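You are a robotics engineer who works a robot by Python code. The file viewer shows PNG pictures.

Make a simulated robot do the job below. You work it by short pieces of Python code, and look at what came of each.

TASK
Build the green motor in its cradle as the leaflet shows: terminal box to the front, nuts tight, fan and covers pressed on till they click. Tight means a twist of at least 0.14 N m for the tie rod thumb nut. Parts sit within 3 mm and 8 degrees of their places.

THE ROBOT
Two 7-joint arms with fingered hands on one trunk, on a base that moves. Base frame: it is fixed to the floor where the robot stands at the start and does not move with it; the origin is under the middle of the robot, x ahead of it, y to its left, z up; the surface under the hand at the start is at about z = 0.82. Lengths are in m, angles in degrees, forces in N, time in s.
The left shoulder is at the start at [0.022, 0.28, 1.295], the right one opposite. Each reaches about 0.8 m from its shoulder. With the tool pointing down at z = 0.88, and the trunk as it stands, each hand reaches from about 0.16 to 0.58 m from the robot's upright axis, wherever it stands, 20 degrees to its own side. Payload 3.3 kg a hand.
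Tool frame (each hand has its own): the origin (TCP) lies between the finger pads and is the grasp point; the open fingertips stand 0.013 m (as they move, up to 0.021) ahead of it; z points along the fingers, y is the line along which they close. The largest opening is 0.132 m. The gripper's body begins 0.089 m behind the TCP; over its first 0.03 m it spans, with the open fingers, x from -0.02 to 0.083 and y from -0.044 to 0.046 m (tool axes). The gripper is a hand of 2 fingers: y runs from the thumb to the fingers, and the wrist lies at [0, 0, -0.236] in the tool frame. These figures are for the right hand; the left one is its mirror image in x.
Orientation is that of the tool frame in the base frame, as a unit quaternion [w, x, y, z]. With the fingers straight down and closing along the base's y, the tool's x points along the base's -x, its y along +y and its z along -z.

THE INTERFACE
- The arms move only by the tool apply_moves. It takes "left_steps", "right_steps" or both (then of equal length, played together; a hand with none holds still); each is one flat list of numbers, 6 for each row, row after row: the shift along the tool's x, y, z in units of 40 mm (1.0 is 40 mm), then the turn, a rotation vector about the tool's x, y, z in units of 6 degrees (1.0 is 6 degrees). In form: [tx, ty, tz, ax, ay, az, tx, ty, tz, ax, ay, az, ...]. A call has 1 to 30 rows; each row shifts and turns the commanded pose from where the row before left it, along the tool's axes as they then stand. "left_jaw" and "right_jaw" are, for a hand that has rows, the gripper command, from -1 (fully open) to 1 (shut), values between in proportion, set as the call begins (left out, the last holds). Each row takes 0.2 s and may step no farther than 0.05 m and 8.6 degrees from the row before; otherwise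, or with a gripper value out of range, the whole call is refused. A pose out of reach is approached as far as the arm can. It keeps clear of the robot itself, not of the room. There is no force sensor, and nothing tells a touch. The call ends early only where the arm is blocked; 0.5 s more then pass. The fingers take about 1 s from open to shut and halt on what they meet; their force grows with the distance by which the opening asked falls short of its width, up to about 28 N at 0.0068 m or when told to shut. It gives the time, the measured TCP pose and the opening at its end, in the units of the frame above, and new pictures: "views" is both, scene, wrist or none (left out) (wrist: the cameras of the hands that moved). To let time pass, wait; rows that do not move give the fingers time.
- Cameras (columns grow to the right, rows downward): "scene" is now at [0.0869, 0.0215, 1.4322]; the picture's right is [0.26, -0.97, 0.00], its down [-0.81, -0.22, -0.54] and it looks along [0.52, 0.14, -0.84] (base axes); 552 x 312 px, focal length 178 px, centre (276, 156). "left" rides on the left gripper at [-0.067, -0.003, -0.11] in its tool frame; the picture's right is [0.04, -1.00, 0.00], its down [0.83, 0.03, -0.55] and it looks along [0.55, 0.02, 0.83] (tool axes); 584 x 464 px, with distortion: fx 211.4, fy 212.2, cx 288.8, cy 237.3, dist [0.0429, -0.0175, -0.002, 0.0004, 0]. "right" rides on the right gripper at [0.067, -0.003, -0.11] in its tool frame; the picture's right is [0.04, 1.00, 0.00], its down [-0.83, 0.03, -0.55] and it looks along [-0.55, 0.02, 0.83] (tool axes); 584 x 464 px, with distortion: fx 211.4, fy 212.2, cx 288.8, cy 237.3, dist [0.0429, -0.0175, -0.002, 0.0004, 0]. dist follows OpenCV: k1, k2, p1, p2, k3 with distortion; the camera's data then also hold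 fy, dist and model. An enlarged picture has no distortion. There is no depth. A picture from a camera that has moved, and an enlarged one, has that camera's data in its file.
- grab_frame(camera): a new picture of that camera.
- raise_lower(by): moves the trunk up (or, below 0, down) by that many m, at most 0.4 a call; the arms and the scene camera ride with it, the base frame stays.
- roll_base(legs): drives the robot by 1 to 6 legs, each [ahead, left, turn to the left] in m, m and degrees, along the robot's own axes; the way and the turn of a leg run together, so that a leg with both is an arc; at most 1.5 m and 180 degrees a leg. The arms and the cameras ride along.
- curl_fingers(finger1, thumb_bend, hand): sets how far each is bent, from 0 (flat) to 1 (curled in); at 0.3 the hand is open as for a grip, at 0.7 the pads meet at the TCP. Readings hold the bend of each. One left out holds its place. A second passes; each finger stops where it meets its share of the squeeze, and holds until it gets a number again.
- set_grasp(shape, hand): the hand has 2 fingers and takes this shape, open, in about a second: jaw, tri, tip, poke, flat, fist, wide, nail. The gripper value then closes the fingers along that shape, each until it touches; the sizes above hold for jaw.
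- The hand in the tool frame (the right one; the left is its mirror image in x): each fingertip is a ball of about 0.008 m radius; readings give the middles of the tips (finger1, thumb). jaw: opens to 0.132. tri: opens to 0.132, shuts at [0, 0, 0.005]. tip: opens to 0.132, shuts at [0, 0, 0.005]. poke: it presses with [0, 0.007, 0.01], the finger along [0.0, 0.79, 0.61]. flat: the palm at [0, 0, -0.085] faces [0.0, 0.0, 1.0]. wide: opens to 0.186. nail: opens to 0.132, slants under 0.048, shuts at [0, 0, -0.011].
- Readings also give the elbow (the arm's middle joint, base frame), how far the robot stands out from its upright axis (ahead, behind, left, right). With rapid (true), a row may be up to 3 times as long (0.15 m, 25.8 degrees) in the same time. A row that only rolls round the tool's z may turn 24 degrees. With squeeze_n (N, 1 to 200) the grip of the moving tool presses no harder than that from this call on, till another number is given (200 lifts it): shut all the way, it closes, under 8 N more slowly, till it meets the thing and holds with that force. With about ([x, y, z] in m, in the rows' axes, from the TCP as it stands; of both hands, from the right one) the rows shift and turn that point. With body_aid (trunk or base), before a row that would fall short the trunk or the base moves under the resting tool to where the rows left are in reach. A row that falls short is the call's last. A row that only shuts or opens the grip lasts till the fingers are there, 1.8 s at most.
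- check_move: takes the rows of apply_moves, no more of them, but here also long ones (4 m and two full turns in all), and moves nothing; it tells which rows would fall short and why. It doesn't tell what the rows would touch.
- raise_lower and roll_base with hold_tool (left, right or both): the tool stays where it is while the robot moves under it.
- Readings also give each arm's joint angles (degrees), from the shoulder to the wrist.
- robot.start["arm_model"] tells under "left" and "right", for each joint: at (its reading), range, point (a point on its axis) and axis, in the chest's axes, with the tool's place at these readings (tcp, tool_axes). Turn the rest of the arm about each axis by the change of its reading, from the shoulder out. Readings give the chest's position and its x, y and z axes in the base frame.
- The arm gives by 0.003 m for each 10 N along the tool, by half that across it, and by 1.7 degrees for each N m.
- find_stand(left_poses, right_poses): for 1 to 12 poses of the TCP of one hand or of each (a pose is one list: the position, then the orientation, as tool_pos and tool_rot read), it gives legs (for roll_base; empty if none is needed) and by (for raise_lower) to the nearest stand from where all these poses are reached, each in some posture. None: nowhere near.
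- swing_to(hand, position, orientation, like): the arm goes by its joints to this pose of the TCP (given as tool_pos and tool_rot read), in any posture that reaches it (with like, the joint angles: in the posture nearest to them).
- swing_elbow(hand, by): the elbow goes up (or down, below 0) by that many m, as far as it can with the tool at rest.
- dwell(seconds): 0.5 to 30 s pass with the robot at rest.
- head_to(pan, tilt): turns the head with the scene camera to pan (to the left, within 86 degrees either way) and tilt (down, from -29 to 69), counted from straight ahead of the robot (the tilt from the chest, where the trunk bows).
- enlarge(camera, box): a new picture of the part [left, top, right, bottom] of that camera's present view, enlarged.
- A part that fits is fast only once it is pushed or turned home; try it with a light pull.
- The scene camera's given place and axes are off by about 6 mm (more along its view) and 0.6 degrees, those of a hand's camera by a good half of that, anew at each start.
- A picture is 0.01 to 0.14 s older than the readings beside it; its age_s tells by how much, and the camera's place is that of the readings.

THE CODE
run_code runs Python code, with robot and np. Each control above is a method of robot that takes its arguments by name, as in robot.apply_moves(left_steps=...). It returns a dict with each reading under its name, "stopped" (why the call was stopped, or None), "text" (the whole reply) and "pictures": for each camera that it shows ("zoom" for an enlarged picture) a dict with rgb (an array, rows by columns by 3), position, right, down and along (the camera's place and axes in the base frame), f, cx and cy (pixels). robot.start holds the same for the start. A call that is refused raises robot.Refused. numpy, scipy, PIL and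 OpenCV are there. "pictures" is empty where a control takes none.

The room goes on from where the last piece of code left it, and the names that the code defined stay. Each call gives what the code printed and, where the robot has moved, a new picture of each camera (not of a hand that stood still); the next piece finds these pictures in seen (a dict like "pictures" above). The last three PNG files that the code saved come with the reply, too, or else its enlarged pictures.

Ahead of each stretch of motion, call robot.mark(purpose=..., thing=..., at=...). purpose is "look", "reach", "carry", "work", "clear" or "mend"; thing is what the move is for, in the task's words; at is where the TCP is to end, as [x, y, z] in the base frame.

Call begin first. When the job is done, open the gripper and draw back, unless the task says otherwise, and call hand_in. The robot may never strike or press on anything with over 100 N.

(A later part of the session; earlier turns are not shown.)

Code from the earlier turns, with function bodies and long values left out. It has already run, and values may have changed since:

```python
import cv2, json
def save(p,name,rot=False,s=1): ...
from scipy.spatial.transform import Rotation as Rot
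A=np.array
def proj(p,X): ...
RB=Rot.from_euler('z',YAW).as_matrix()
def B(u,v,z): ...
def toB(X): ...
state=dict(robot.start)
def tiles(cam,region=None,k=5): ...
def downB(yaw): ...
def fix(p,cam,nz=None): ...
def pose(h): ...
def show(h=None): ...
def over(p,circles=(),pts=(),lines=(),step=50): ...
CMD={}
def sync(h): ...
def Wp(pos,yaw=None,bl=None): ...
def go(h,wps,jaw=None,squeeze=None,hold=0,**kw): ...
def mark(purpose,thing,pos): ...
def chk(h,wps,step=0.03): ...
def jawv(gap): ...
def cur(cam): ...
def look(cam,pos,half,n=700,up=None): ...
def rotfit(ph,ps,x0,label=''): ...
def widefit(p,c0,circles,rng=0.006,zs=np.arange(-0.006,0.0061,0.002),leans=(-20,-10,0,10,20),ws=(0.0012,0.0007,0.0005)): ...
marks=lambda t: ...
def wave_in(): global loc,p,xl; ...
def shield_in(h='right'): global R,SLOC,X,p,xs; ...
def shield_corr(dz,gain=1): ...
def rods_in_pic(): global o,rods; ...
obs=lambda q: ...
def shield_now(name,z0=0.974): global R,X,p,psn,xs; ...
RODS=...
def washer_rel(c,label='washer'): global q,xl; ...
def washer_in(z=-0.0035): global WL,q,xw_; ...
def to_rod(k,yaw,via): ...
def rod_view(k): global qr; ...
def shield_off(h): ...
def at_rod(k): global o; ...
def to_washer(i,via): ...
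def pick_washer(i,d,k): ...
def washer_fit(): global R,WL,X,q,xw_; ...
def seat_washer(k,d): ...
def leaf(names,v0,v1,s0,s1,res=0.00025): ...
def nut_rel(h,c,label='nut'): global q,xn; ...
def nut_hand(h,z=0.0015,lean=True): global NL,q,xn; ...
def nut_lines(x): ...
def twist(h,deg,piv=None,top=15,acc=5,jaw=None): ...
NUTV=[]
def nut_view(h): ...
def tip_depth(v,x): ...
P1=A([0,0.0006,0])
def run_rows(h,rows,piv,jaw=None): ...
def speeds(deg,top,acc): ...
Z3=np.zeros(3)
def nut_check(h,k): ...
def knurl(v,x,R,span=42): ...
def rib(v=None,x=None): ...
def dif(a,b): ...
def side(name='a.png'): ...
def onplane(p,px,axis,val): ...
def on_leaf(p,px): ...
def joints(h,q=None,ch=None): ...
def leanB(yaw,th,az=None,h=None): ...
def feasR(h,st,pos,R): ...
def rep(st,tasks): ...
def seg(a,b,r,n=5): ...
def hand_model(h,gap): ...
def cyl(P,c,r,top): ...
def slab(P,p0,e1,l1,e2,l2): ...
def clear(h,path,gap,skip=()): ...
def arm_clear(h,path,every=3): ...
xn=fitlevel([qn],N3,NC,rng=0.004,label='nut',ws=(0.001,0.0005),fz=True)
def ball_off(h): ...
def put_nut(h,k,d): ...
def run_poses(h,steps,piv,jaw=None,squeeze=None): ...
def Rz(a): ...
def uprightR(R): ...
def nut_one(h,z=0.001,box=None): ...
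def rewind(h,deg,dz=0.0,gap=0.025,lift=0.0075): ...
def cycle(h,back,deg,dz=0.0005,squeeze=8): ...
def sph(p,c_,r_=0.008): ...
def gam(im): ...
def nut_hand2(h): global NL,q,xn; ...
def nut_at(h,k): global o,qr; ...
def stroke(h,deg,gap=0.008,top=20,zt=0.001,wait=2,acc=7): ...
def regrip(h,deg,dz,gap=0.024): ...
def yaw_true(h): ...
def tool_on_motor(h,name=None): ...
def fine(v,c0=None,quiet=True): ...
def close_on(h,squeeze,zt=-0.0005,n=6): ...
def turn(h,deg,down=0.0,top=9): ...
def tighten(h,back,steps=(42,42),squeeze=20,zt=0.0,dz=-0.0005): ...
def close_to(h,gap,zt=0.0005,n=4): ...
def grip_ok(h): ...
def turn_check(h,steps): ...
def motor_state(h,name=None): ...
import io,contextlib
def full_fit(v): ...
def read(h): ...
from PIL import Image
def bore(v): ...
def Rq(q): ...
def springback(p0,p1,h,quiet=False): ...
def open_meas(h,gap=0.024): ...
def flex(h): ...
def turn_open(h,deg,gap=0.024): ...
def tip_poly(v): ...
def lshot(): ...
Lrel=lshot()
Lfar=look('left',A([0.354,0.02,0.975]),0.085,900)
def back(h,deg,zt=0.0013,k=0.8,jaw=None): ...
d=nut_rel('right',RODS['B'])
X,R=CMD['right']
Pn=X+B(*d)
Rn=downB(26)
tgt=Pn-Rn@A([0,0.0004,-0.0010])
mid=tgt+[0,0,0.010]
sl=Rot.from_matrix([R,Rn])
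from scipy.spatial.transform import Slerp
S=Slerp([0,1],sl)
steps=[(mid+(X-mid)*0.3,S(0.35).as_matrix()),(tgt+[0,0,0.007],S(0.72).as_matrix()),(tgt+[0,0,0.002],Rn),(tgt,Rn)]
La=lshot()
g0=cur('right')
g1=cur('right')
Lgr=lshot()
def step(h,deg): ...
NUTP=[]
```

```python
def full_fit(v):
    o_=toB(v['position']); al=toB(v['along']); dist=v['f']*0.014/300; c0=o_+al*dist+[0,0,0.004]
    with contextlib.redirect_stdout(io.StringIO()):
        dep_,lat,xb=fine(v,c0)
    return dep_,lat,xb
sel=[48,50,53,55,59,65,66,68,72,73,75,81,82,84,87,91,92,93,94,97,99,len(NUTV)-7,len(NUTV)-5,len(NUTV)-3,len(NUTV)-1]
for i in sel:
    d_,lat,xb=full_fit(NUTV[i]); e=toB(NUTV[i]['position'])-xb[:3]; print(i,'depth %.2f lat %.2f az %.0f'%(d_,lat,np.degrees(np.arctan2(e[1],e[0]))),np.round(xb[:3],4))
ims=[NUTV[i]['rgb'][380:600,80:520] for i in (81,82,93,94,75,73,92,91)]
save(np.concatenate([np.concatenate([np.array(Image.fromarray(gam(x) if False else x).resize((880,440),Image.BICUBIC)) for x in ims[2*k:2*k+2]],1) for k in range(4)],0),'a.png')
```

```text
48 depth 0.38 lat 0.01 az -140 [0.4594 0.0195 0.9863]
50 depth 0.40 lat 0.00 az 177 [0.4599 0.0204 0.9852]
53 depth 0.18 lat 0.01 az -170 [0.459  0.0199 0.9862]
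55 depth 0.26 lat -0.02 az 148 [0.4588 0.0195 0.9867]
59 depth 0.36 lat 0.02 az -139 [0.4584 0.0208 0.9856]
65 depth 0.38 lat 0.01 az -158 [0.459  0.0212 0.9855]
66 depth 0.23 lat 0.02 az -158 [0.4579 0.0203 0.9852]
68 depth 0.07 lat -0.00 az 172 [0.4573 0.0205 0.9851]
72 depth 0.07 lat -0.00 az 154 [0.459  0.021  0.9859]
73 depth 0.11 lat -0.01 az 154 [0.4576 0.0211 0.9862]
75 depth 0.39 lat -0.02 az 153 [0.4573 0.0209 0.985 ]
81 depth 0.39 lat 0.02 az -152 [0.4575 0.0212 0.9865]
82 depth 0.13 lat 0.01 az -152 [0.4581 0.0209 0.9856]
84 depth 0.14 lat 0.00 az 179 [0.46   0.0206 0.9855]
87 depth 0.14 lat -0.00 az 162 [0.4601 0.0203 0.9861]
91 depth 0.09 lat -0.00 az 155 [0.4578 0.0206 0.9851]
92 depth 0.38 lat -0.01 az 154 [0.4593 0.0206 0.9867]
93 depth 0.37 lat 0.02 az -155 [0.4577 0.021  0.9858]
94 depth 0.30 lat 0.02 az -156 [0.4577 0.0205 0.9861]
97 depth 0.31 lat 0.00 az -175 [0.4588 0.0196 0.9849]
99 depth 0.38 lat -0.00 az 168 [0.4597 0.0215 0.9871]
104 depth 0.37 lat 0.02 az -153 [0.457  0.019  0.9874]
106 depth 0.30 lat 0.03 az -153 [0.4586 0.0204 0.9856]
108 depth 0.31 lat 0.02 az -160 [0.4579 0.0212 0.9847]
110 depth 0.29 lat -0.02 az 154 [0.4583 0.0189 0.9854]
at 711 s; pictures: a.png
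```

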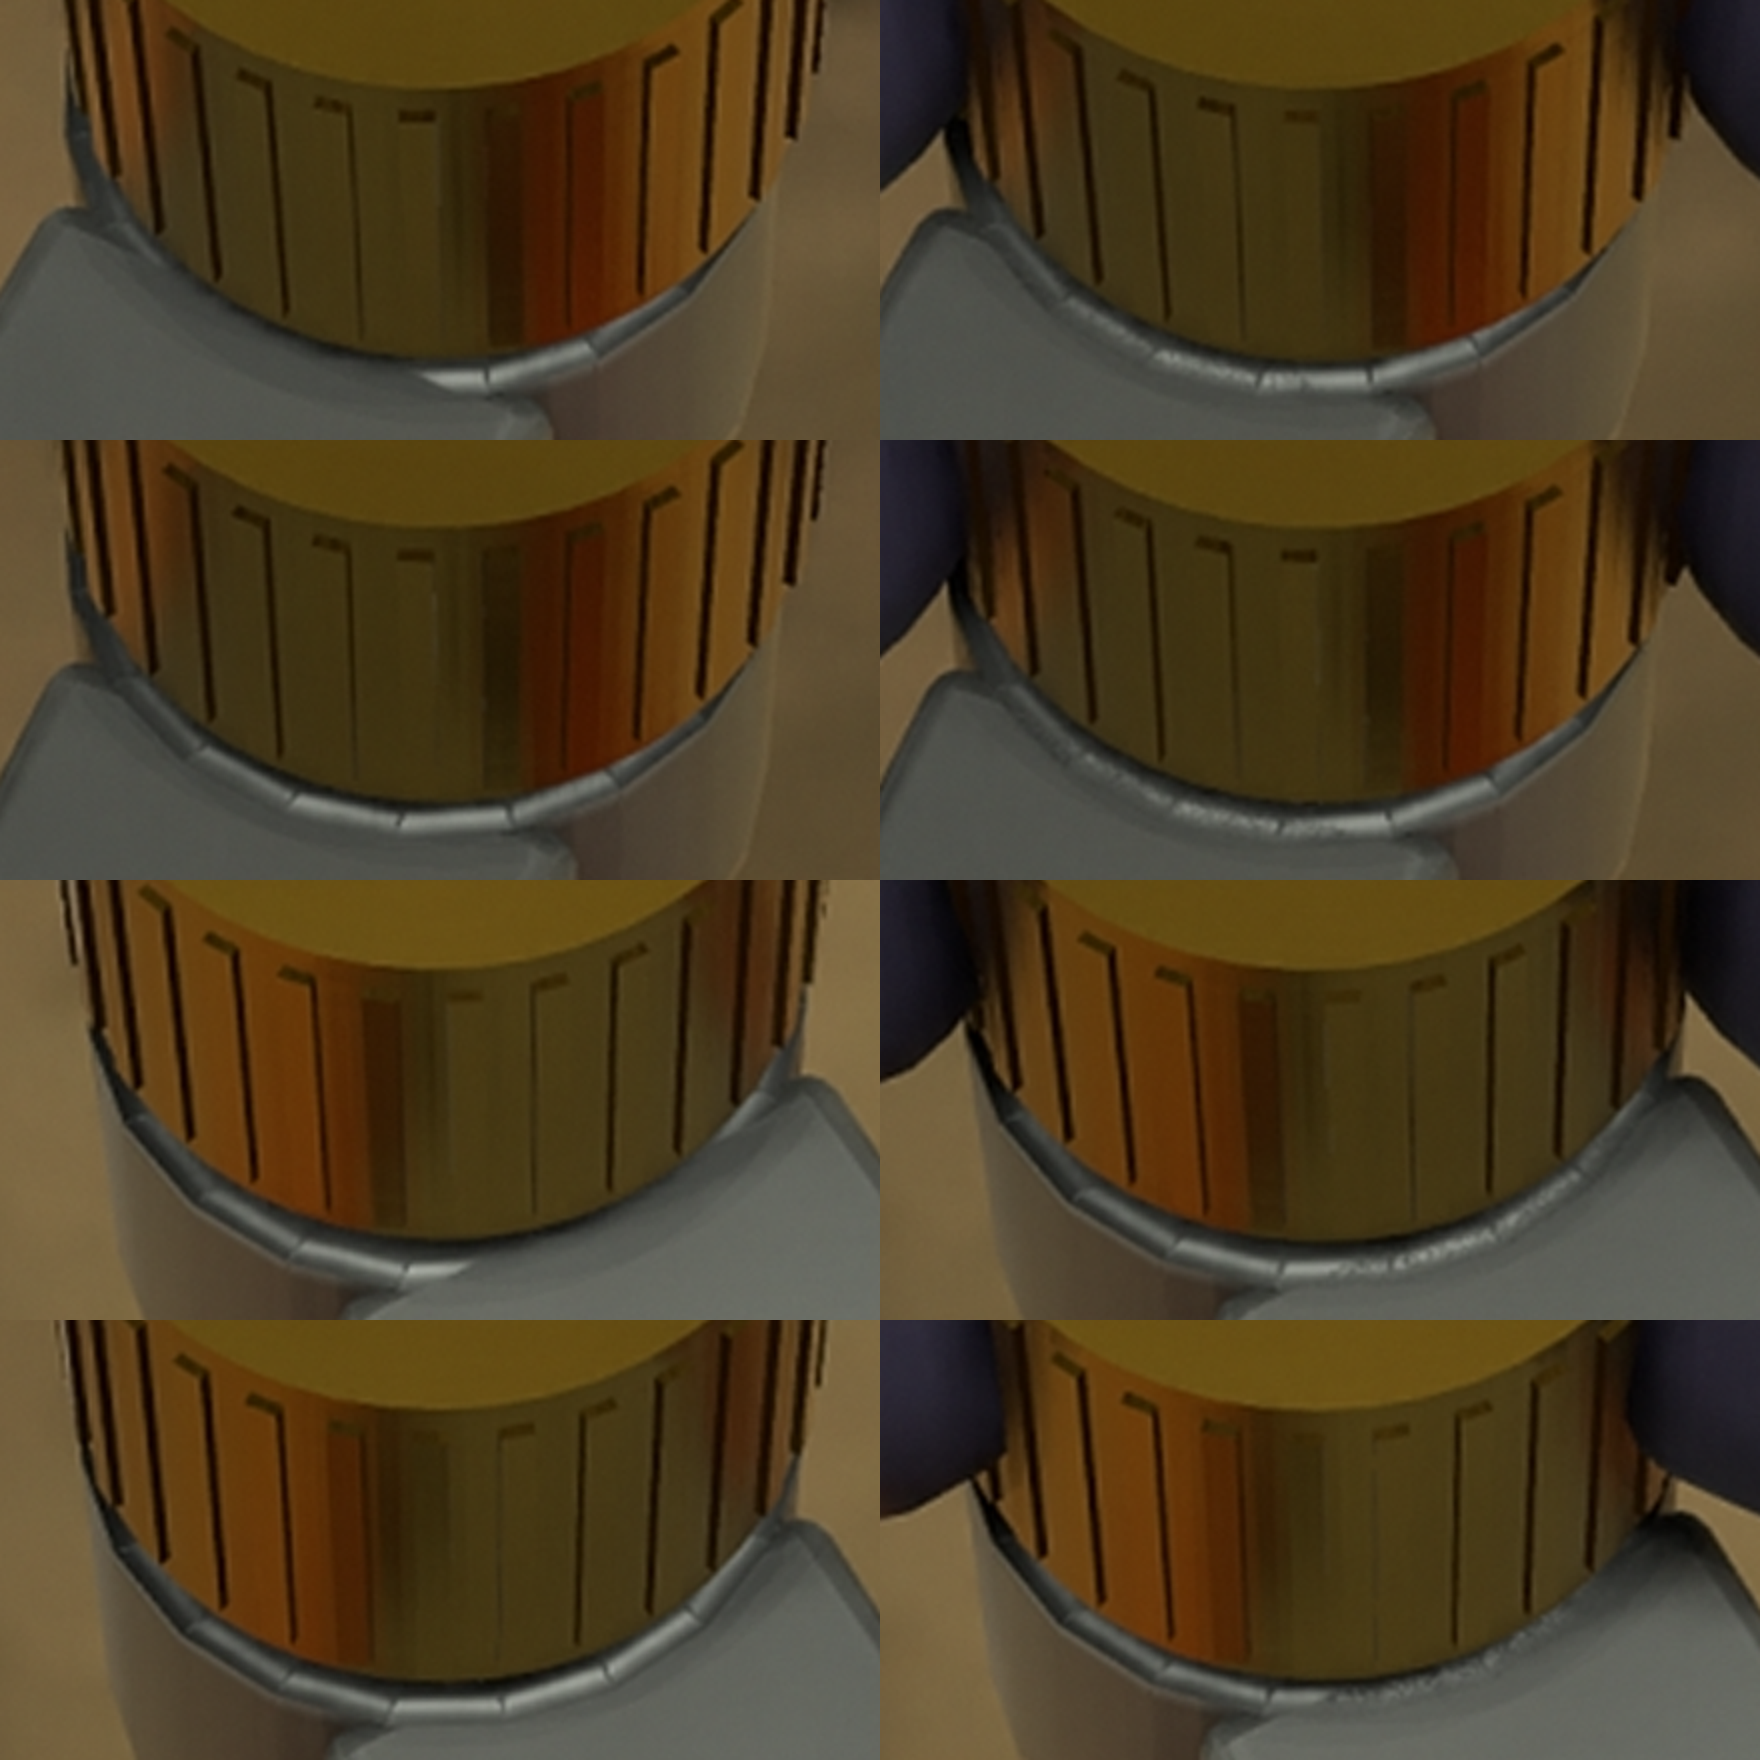

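```python
ga=cur('right')
run_rows('right',[(Z3,a_) for a_ in (1.0,1.0,0.8,0.6,0.4,0.2)],P1); gb=cur('right'); x=springback(ga,gb,'right'); read('right')
gb2=cur('right'); springback(gb,gb2,'right')
run_rows('right',[(Z3,0)],P1,jaw=jawv(0.025)); gc=cur('right'); springback(gb2,gc,'right'); read('right')
save(np.concatenate([v['rgb'] for v in NUTV[-2:]],1),'a.png')
```

```text
right err mm [ 0.45 -0.61  1.29] deg [ 0.06 -0.15 -0.15]
right B [0.4588 0.0185 0.9868] yaw -32.15 lean [0.15 0.06] gap 0.0113 q [ 104.   -4. -108.   92.  -70.   12.  139.] tips [-0.0002  0.0134  0.0043  0.0001 -0.0129  0.0038] t 714.9
spring-back: shift mm [ 0.52 -0.23 -0.8 ] turn deg [-0.049 -0.03  -3.934] n 448 res 0.20 -> twist 2.314 N m
   in tool [-1.5  1.3  2. ] depth 0.233  sink 3.8  below top 2.1  ribs tool 0.6 bench 6.6
spring-back: shift mm [-0.67  0.35  0.66] turn deg [-0.018  0.028  0.035] n 522 res 0.03 -> twist -0.021 N m
right err mm [-0.03 -0.48 -1.01] deg [-0.05 -0.11 -0.15]
right B [0.4583 0.0186 0.9845] yaw -32.15 lean [ 0.11 -0.05] gap 0.0234 q [ 103.   -4. -108.   91.  -70.   12.  139.] tips [-0.0006  0.02    0.0049  0.0007 -0.0202  0.0061] t 716.6
spring-back: shift mm [ 0.81 -0.81 -2.8 ] turn deg [-0.071 -0.043 -0.055] n 492 res 0.05 -> twist 0.032 N m
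   in tool [-0.1  1.4 -0.9] depth 0.201  sink -3.1  below top 6.4  ribs tool 0.8 bench 6.7
at 717 s; pictures: scene, right, a.png
```

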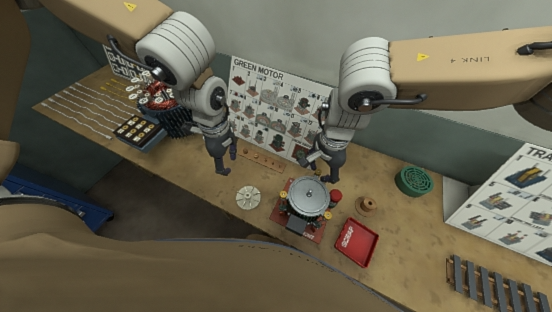

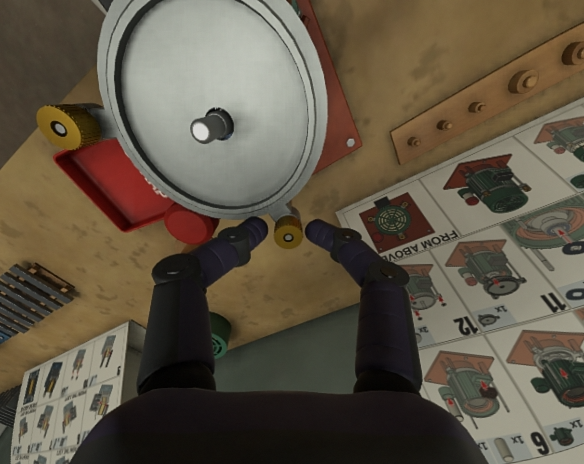

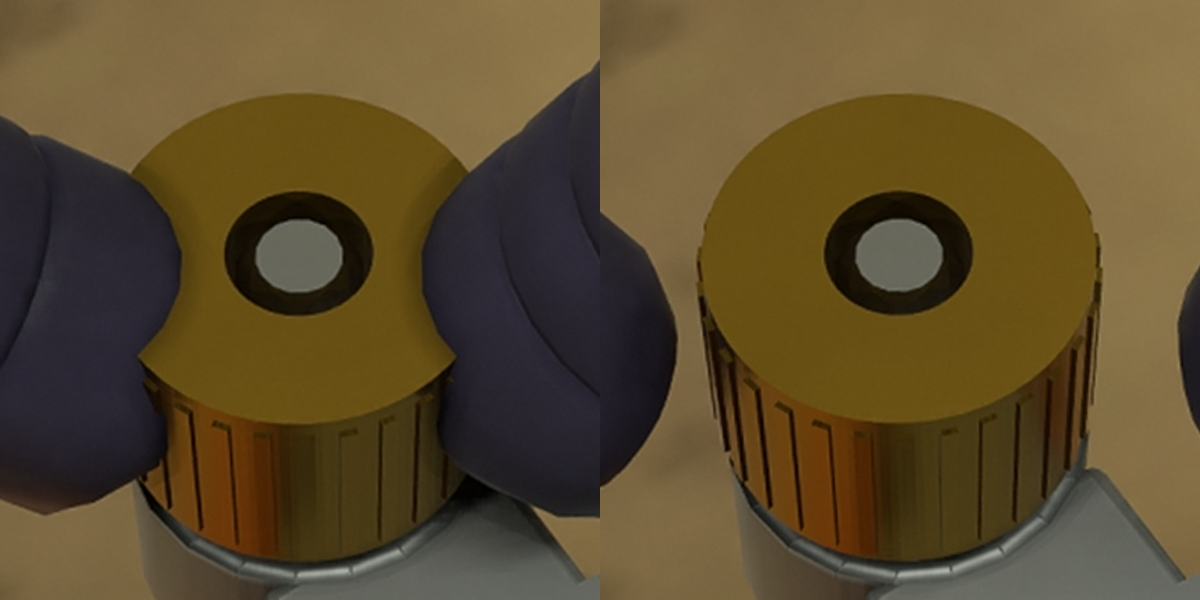

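```python
for i in range(2): read('right')
Lnow=lshot(); Lfar3=look('left',A([0.354,0.02,0.975]),0.085,900)
LL=look('left',RODS['L']+[0,0,-0.01],0.02,600)
n=motor_state('right')
save(np.concatenate([over(Lfar),over(Lfar3)],1),'a.png'); save(np.concatenate([over(Lrel),over(Lnow),over(LL)],1),'b.png')
```

```text
in tool [-0.3  1.3 -0.6] depth 0.187  sink -3.1  below top 6.1  ribs tool 0.8 bench 6.7
   in tool [-0.4  1.3 -0.6] depth 0.178  sink -3.1  below top 6.1  ribs tool 0.7 bench 6.7
locate r59 feat 2064 pts 991 nz(B mm) [0.12 0.71 0.35] [ 0.04  0.09 -0.01] sd [0.07 0.07 0.05 0.01 0.02 0.01]
nut R c [ 0.3547 -0.0418  0.9866] lean,yaw [-0.  0. -0.] med 0.02 inl 1.00 n 212
nut B c [0.4593 0.0195 0.9853] lean,yaw [ 0. -0.  0.] med 0.02 inl 1.00 n 240
shield c [0.3883 0.019  0.9717] lean,yaw [ 0.34  0.23 -0.  ] med 0.05 inl 1.00 n 257
{'R': array([-1.3,  0.6,  0.6]), 'B': array([ 0.2, -1.4, -0.6])} shield [-1.2  0.2 -0.2]
at 721 s; pictures: a.png, b.png
```

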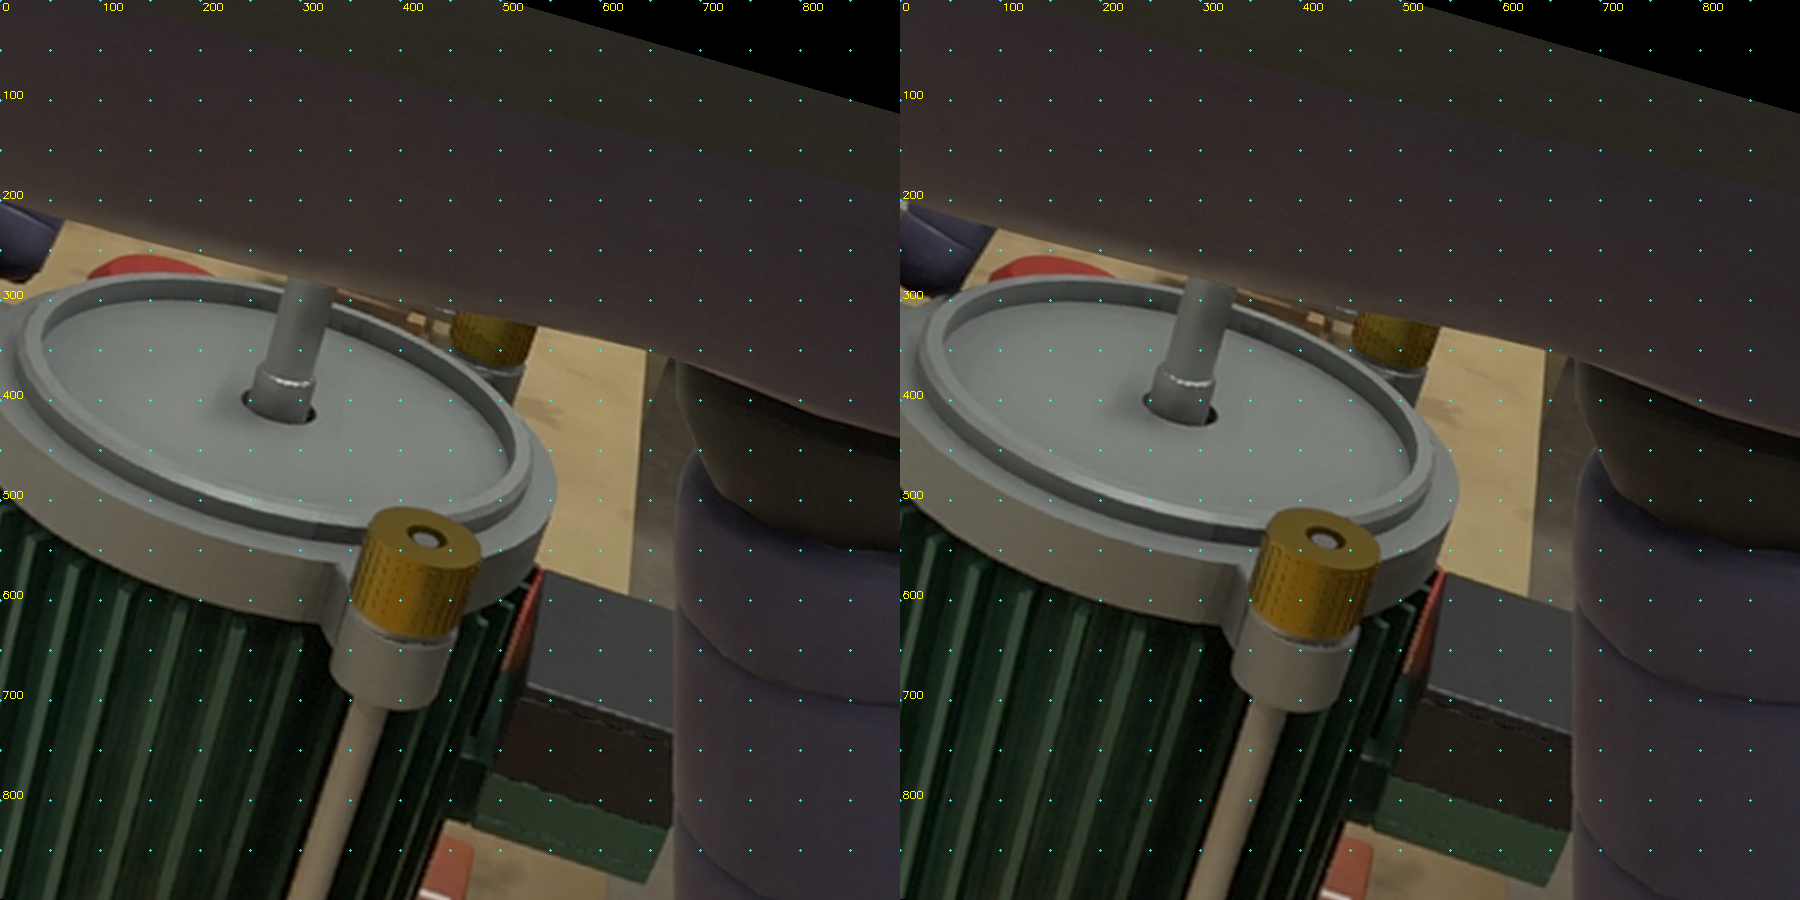

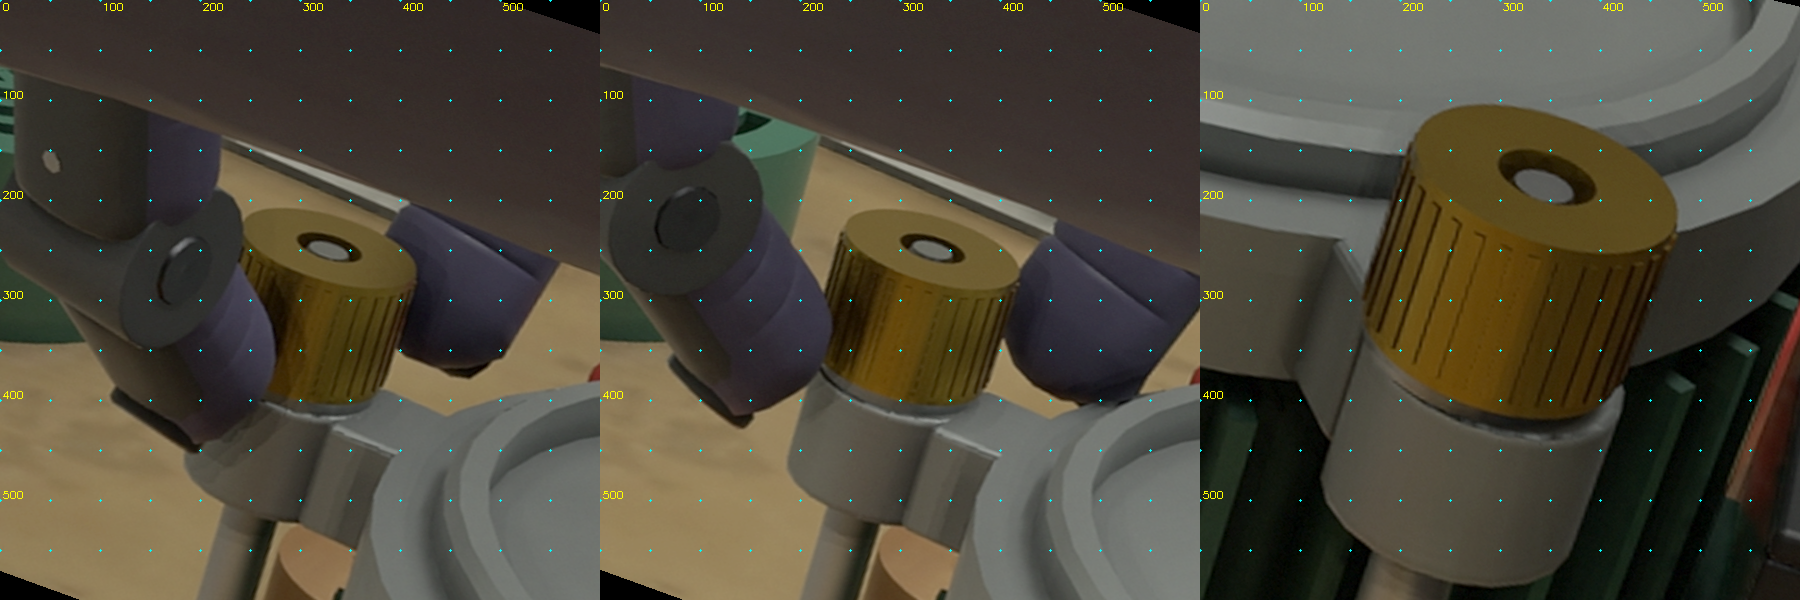

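```python
def leaf(ps,vr,sr,res=0.0002):
    sl=np.radians(60.5); vs=np.arange(vr[1],vr[0],-res); ss=np.arange(sr[1],sr[0],-res); S_,V_=np.meshgrid(ss,vs,indexing='ij')
    P=np.stack([0.548+S_*np.cos(sl),V_,0.818+S_*np.sin(sl)],-1)@RB.T
    out=np.zeros(S_.shape+(3,),np.uint8)
    for p in ps:
        uv=proj(p,P.reshape(-1,3)).astype(np.float32).reshape(S_.shape+(2,)); h_,w_=p['rgb'].shape[:2]
        ok=(uv[...,0]>1)&(uv[...,0]<w_-1)&(uv[...,1]>1)&(uv[...,1]<h_-1)
        im=cv2.remap(p['rgb'],uv[...,0]-0.5,uv[...,1]-0.5,cv2.INTER_CUBIC); out[ok]=im[ok]
    return out
ts=[fix(t,'scene') for t in tiles('scene',[222,60,336,170],6)]
im=leaf(ts,(0.03,0.46),(0,0.31),0.00025); save(im,'a.png')
b1=look('left',A([0.4591,0.0208,0.85]),0.03,600); b2=look('left',A([0.3526,0.0784,0.85]),0.03,600)
save(np.concatenate([over(b1),over(b2)],1),'b.png'); read('right')
```

```text
in tool [-0.5  1.3 -0.7] depth 0.205  sink -3.1  below top 6.2  ribs tool 0.9 bench 6.8
at 727 s; pictures: a.png, b.png
```

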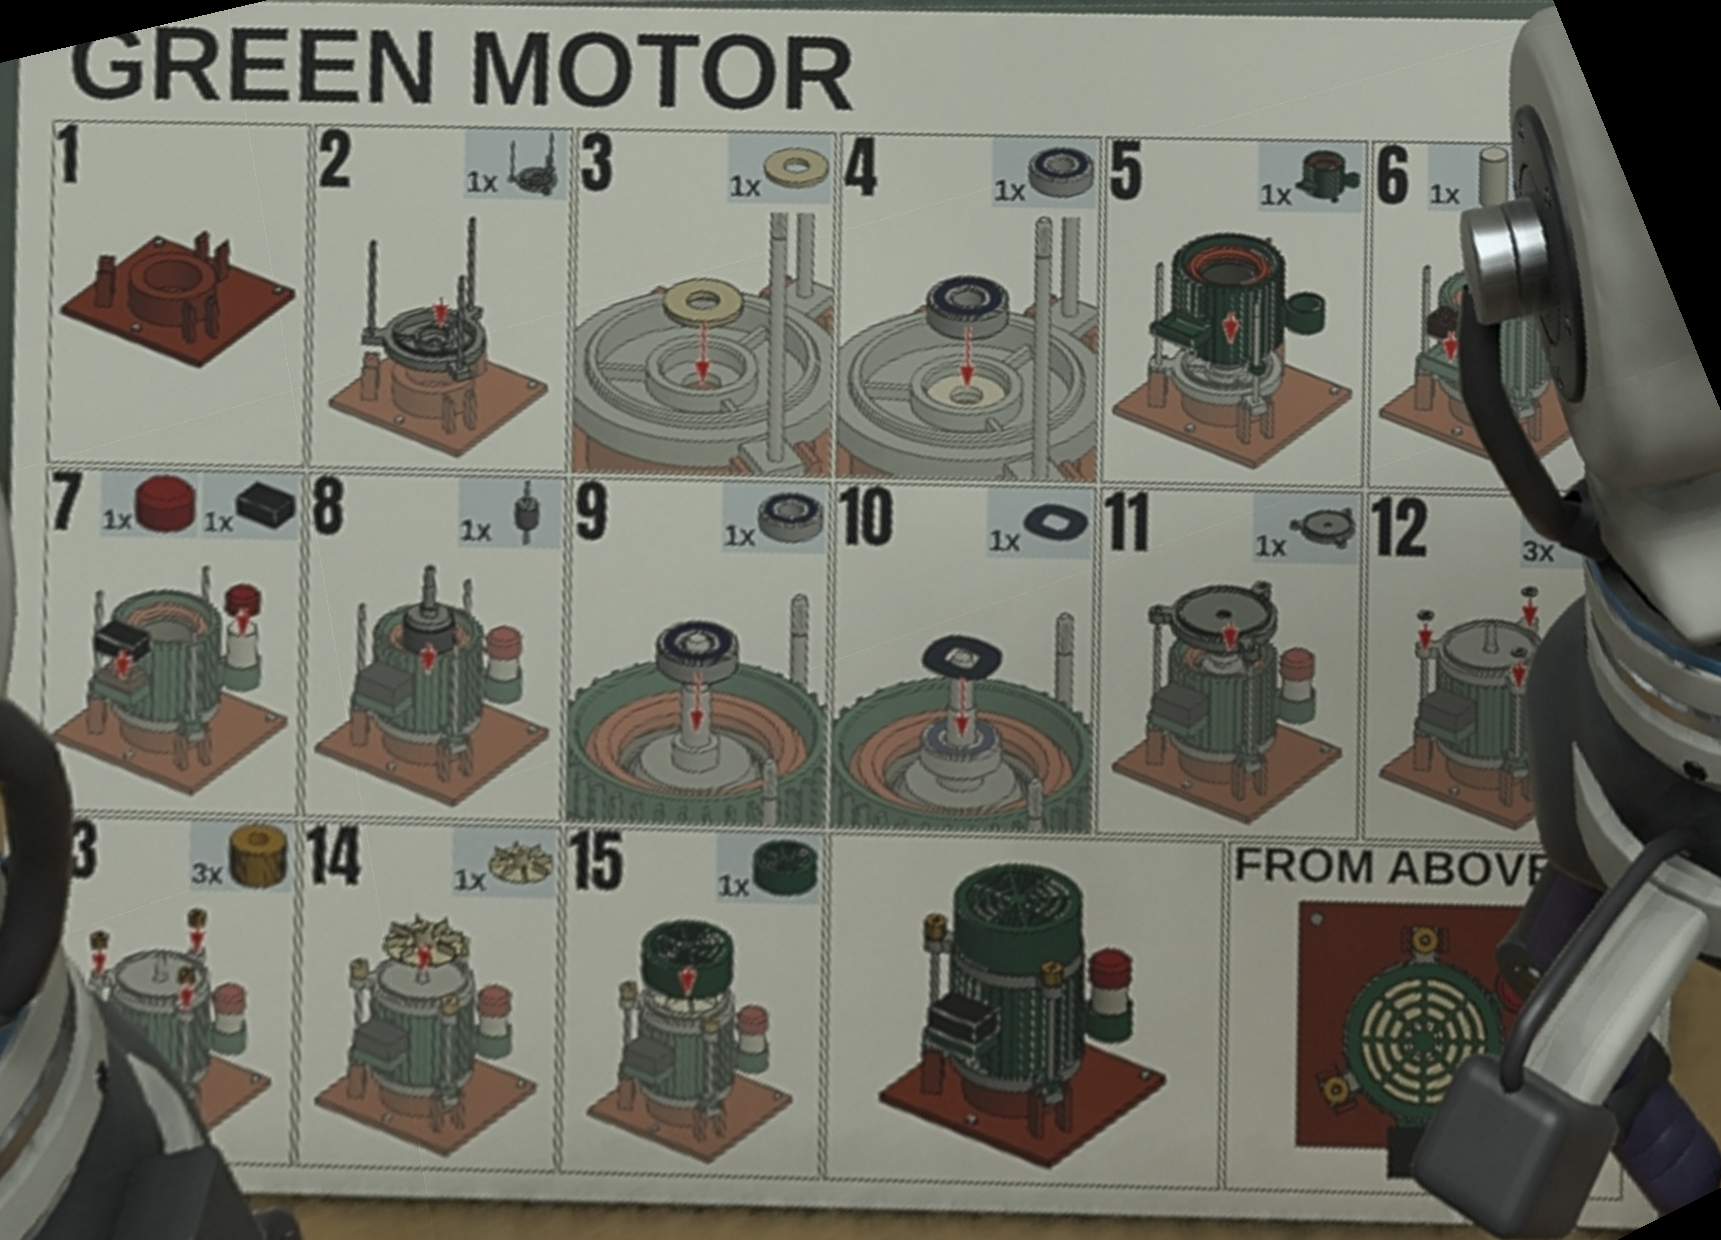

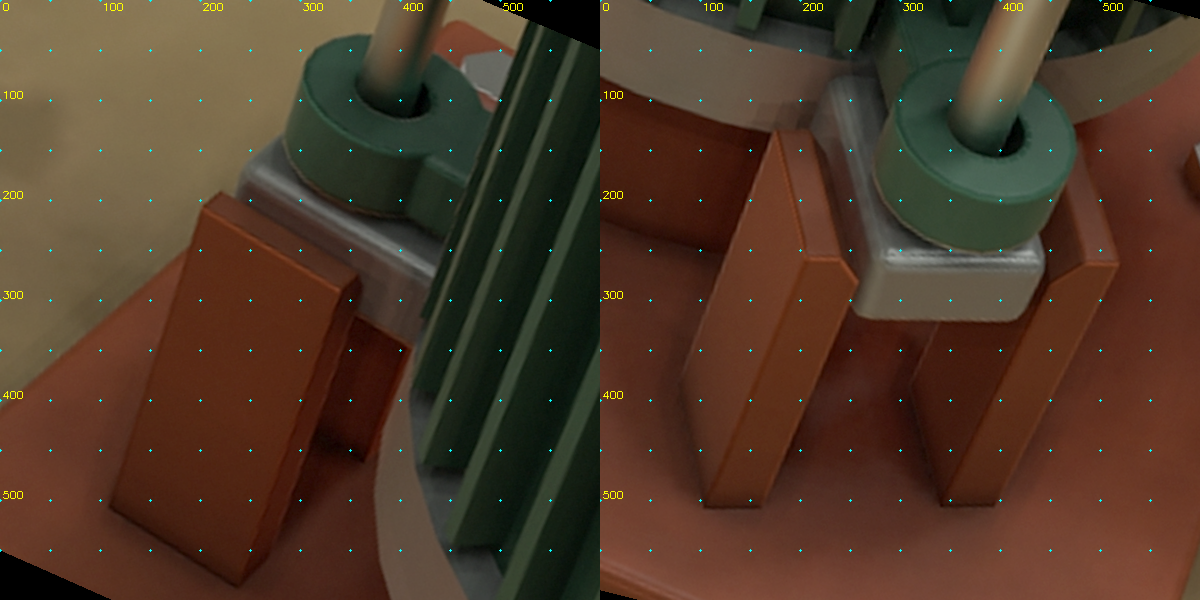

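```python
mark('work','thumb nut',(0.459,0.020,0.987))
rewind('right',190,dz=-0.0017); read('right')
stroke('right',198,gap=0.009,top=23.5,zt=0.001,wait=2,acc=12); read('right')
print(state['right_fingertips'])
save(np.concatenate([v['rgb'] for v in NUTV[-2:]],1),'a.png')
```

```text
right err mm [-1.29 -2.06  0.19] deg [-0.18  0.18 -0.12]
right B [0.4581 0.0183 0.9874] yaw 157.88 lean [-0.18 -0.18] gap 0.0234 q [ 115.   -9. -125.   95.  -49.   21.  -42.] tips [-0.0006  0.02    0.0049 -0.0002 -0.0208  0.0047] t 729.7
   in tool [ 0.5 -0.4  0.9] depth 0.278  sink -3.4  below top 3.9  ribs tool 3.9 bench 6.9
right err mm [ 1.04 -1.43  8.88] deg [ 0.1  -0.31 -0.08]
right B [0.4604 0.0184 0.9962] yaw -40.08 lean [0.31 0.1 ] gap 0.013 q [ 104.   -4. -107.   91.  -72.   13.  146.] tips [ 0.0006  0.0044  0.0004  0.0001 -0.009   0.001 ] t 733.4
   in tool [ 0.9 -5.2  4.3] depth -0.891  sink 10.3  below top -3.6  ribs tool 2.5 bench 7.7
[[0.0006, 0.0044, 0.0004], [0.0001, -0.009, 0.001]]
at 733 s; pictures: scene, right, a.png
```

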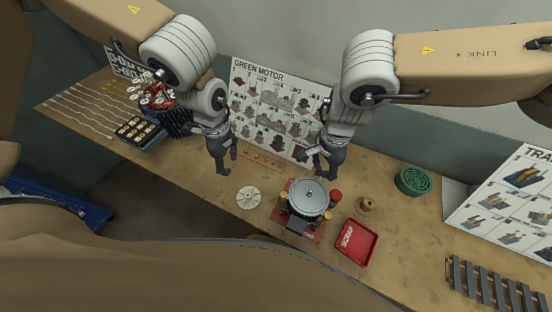

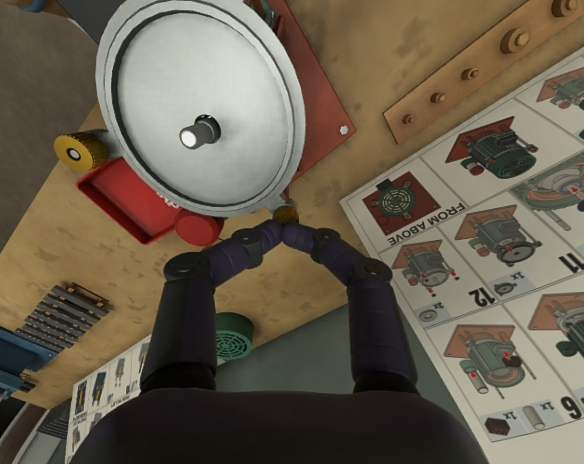

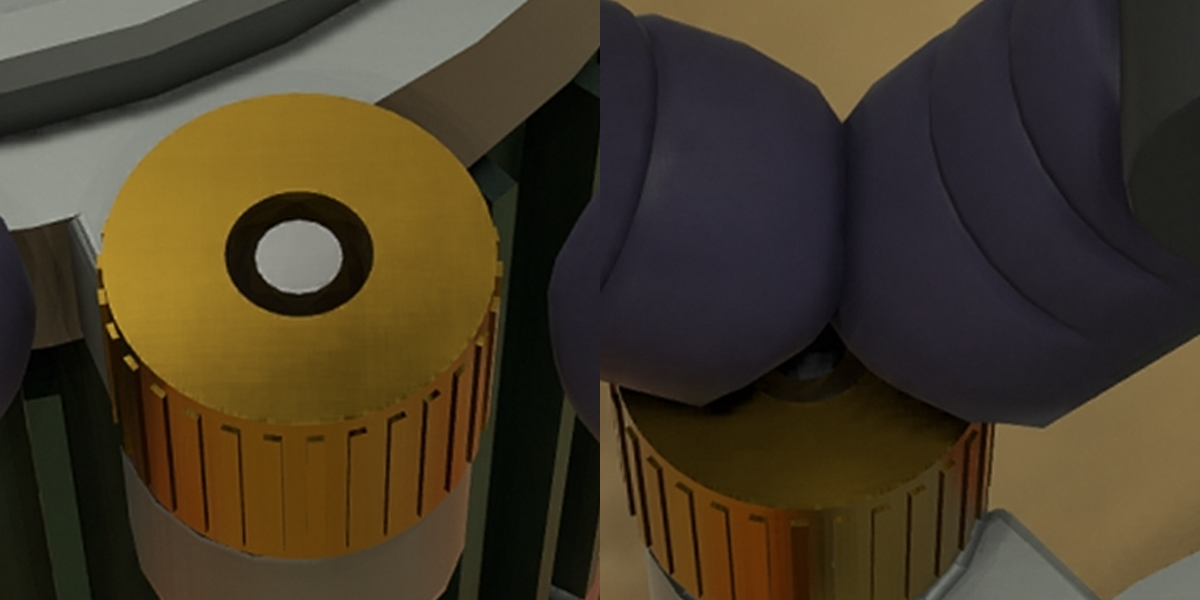

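```python
mark('mend','thumb nut',(0.460,0.019,0.996))
run_rows('right',[(Z3,0)],P1,jaw=jawv(0.026)); sync('right')
d=nut_rel('right',RODS['B'])
def read_at(h,c):
    with contextlib.redirect_stdout(io.StringIO()):
        d=nut_rel(h,c); X,R=pose(h); v=look(h,xn[:3]-[0,0,0.004],0.014,600,up=R@A([-1,0,-1.]) if h=='right' else R@A([1,0,-1.]))
        dep_,lat,xb=fine(v); an,g=knurl(v,xb,None); ph=rib(v,xb)
    NUTV.append(v); print('depth %.3f ribs bench %.1f'%(dep_,(ph+an.mean())%12)); return d
for i in range(3): d=read_at('right',RODS['B'])
save(np.concatenate([v['rgb'] for v in NUTV[-2:]],1),'a.png')
```

```text
right err mm [-0.9   0.22  0.98] deg [-0.05  0.15 -0.19]
right B [0.4585 0.0201 0.9883] yaw -40.19 lean [-0.15 -0.05] gap 0.0258 q [ 103.   -4. -108.   90.  -71.   12.  146.] tips [-0.0001  0.0215  0.0051 -0.0009 -0.0219  0.005 ] t 734.7
nut c [0.4591 0.0205 0.9853] lean,yaw [ 0. -0.  0.] med 0.02 inl 0.98 n 236
   nut top - TCP [ 0.0003 -0.0002 -0.0026] tool [-0.0003  0.      0.0026] tips [[-0.0001, 0.0215, 0.0051], [-0.0009, -0.0219, 0.005]]
depth 0.188 ribs bench 6.7
depth 0.198 ribs bench 6.7
depth 0.196 ribs bench 6.7
at 736 s; pictures: scene, right, a.png
```

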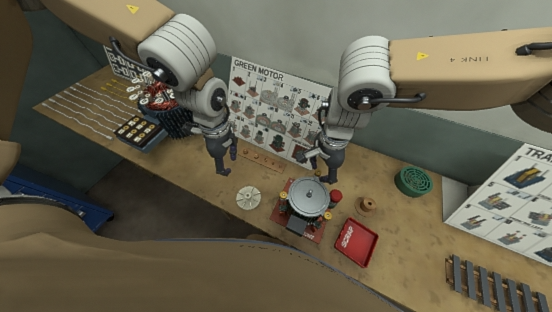

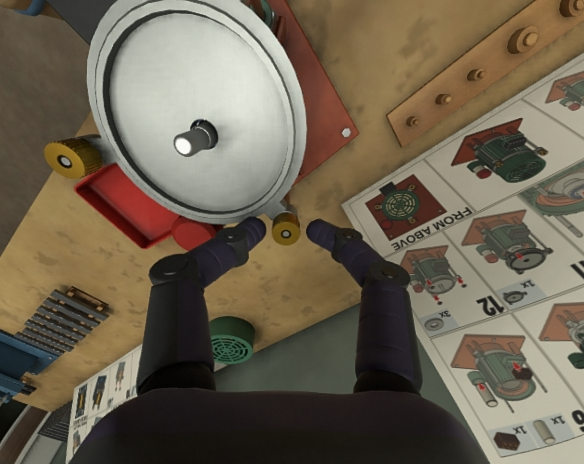

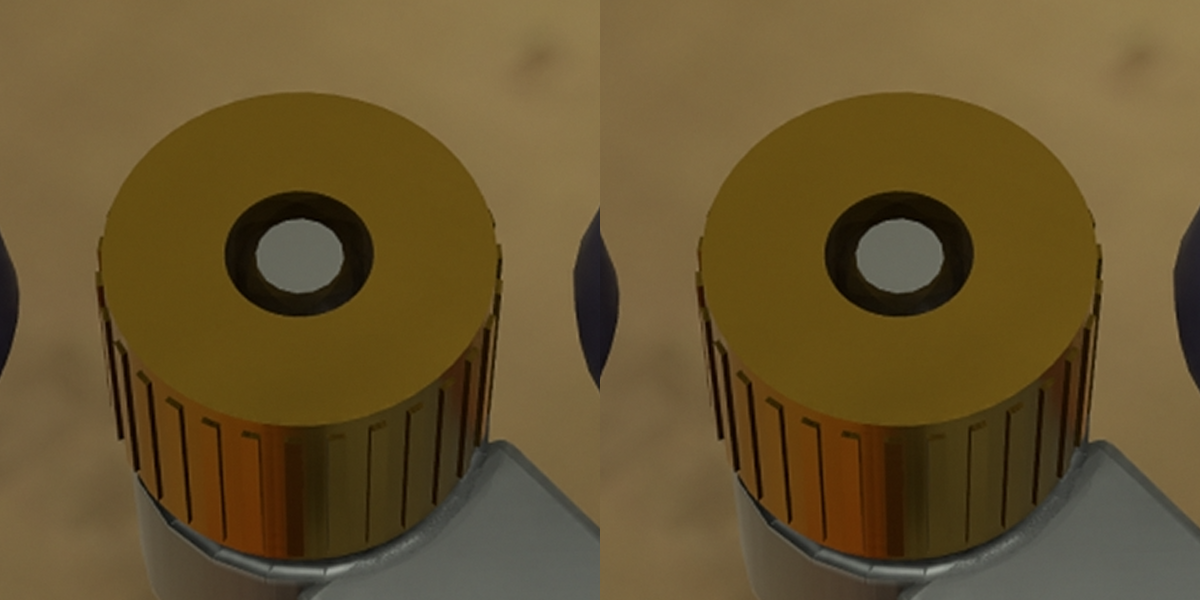

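```python
NR=A([0.3547,-0.0418,0.9864]); X0=toB(CMD['right'][0])
mark('reach','thumb nut',NR)
wps=[Wp(X0+[0,0,0.032],-34,0.02),Wp(NR+[0.004,-0.004,0.032],83,0.02),Wp(NR+[0,0,0.012],89,0.008),Wp(NR+[0,0,0.0006],89)]
chk('right',wps)
go('right',wps,wmax=8.4,vend=0.004); read('right')
save(over(NUTV[-1]),'a.png')
```

```text
22 rows: every row is in reach
right err mm [ 0.28 -0.81 -2.2 ] deg [-0.18 -0.14  0.23]
right B [ 0.355  -0.0426  0.9848] yaw 89.23 lean [ 0.14 -0.18] gap 0.0254 q [ 113.   -2. -114.  127.  -58.    4.   48.] tips [-0.0001  0.0215  0.0051 -0.0009 -0.0219  0.005 ] t 739.7
   in tool [-0.2  0.9 -0.9] depth 0.698  sink -4.7  below top 6.0  ribs tool 1.5 bench 8.2
at 740 s; pictures: scene, right, a.png
```

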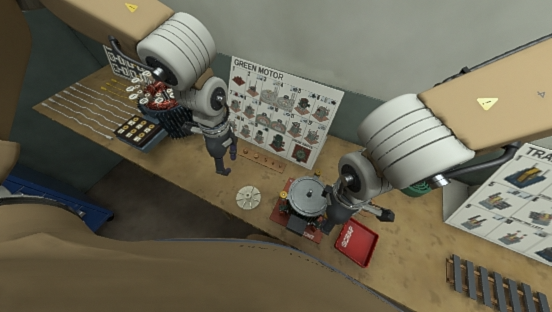

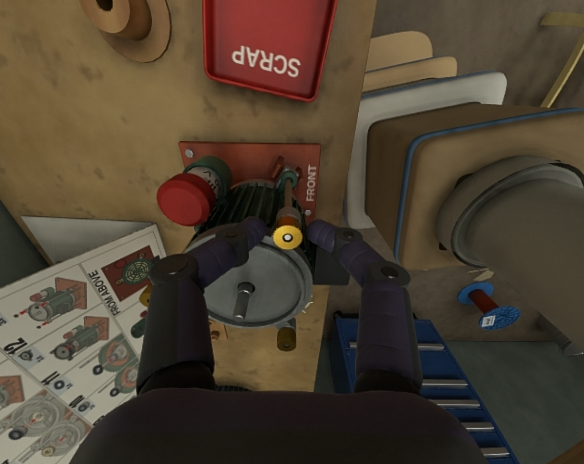

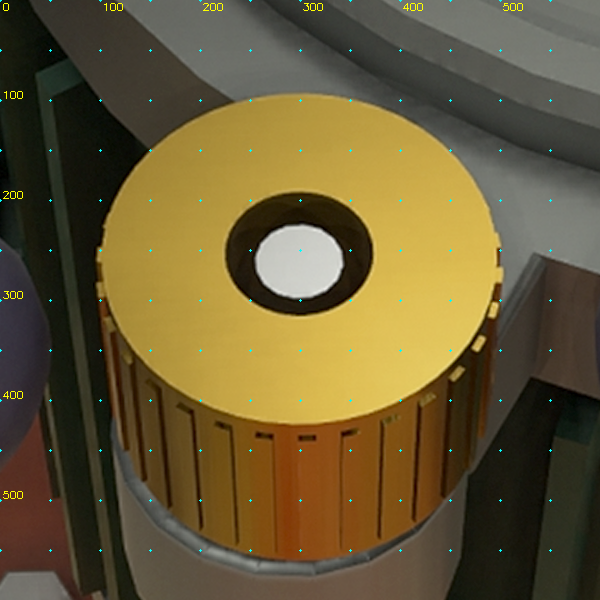

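```python
def close_f(h,sq,gap=0.009,zt=0.0,n=4):
    s=(NL-P1)*[0.7,0.7,0]+[0,0,np.clip(NL[2]-zt,-0.0015,0.002)*0.7]
    X,R=CMD[h]; P=X+R@(P1+s); return run_poses(h,[(P,R)]*n,P1,jaw=jawv(gap),squeeze=sq)
mark('work','thumb nut',toB(CMD['right'][0]))
g0=cur('right')
close_f('right',11); read('right'); read('right'); g1=cur('right'); springback(g0,g1,'right')
save(np.concatenate([v['rgb'] for v in NUTV[-2:]],1),'a.png')
```

```text
right err mm [ 1.24 -1.34  1.86] deg [-0.04 -0.32  0.07]
right B [ 0.3557 -0.043   0.9895] yaw 89.07 lean [ 0.32 -0.04] gap 0.014 q [ 114.   -2. -113.  127.  -58.    5.   48.] tips [-0.0004  0.0112  0.0028 -0.0002 -0.0116  0.0029] t 741.7
   in tool [-1.4  0.6  3. ] depth 0.657  sink 5.6  below top -0.1  ribs tool 3.0 bench 9.1
   in tool [-2.2  0.2  3.1] depth 0.660  sink 5.6  below top -0.2  ribs tool 3.5 bench 9.3
spring-back: shift mm [ 0.08 -0.39  3.95] turn deg [ 0.025 -0.07  -0.076] n 288 res 0.05 -> twist 0.044 N m
at 743 s; pictures: scene, right, a.png
```

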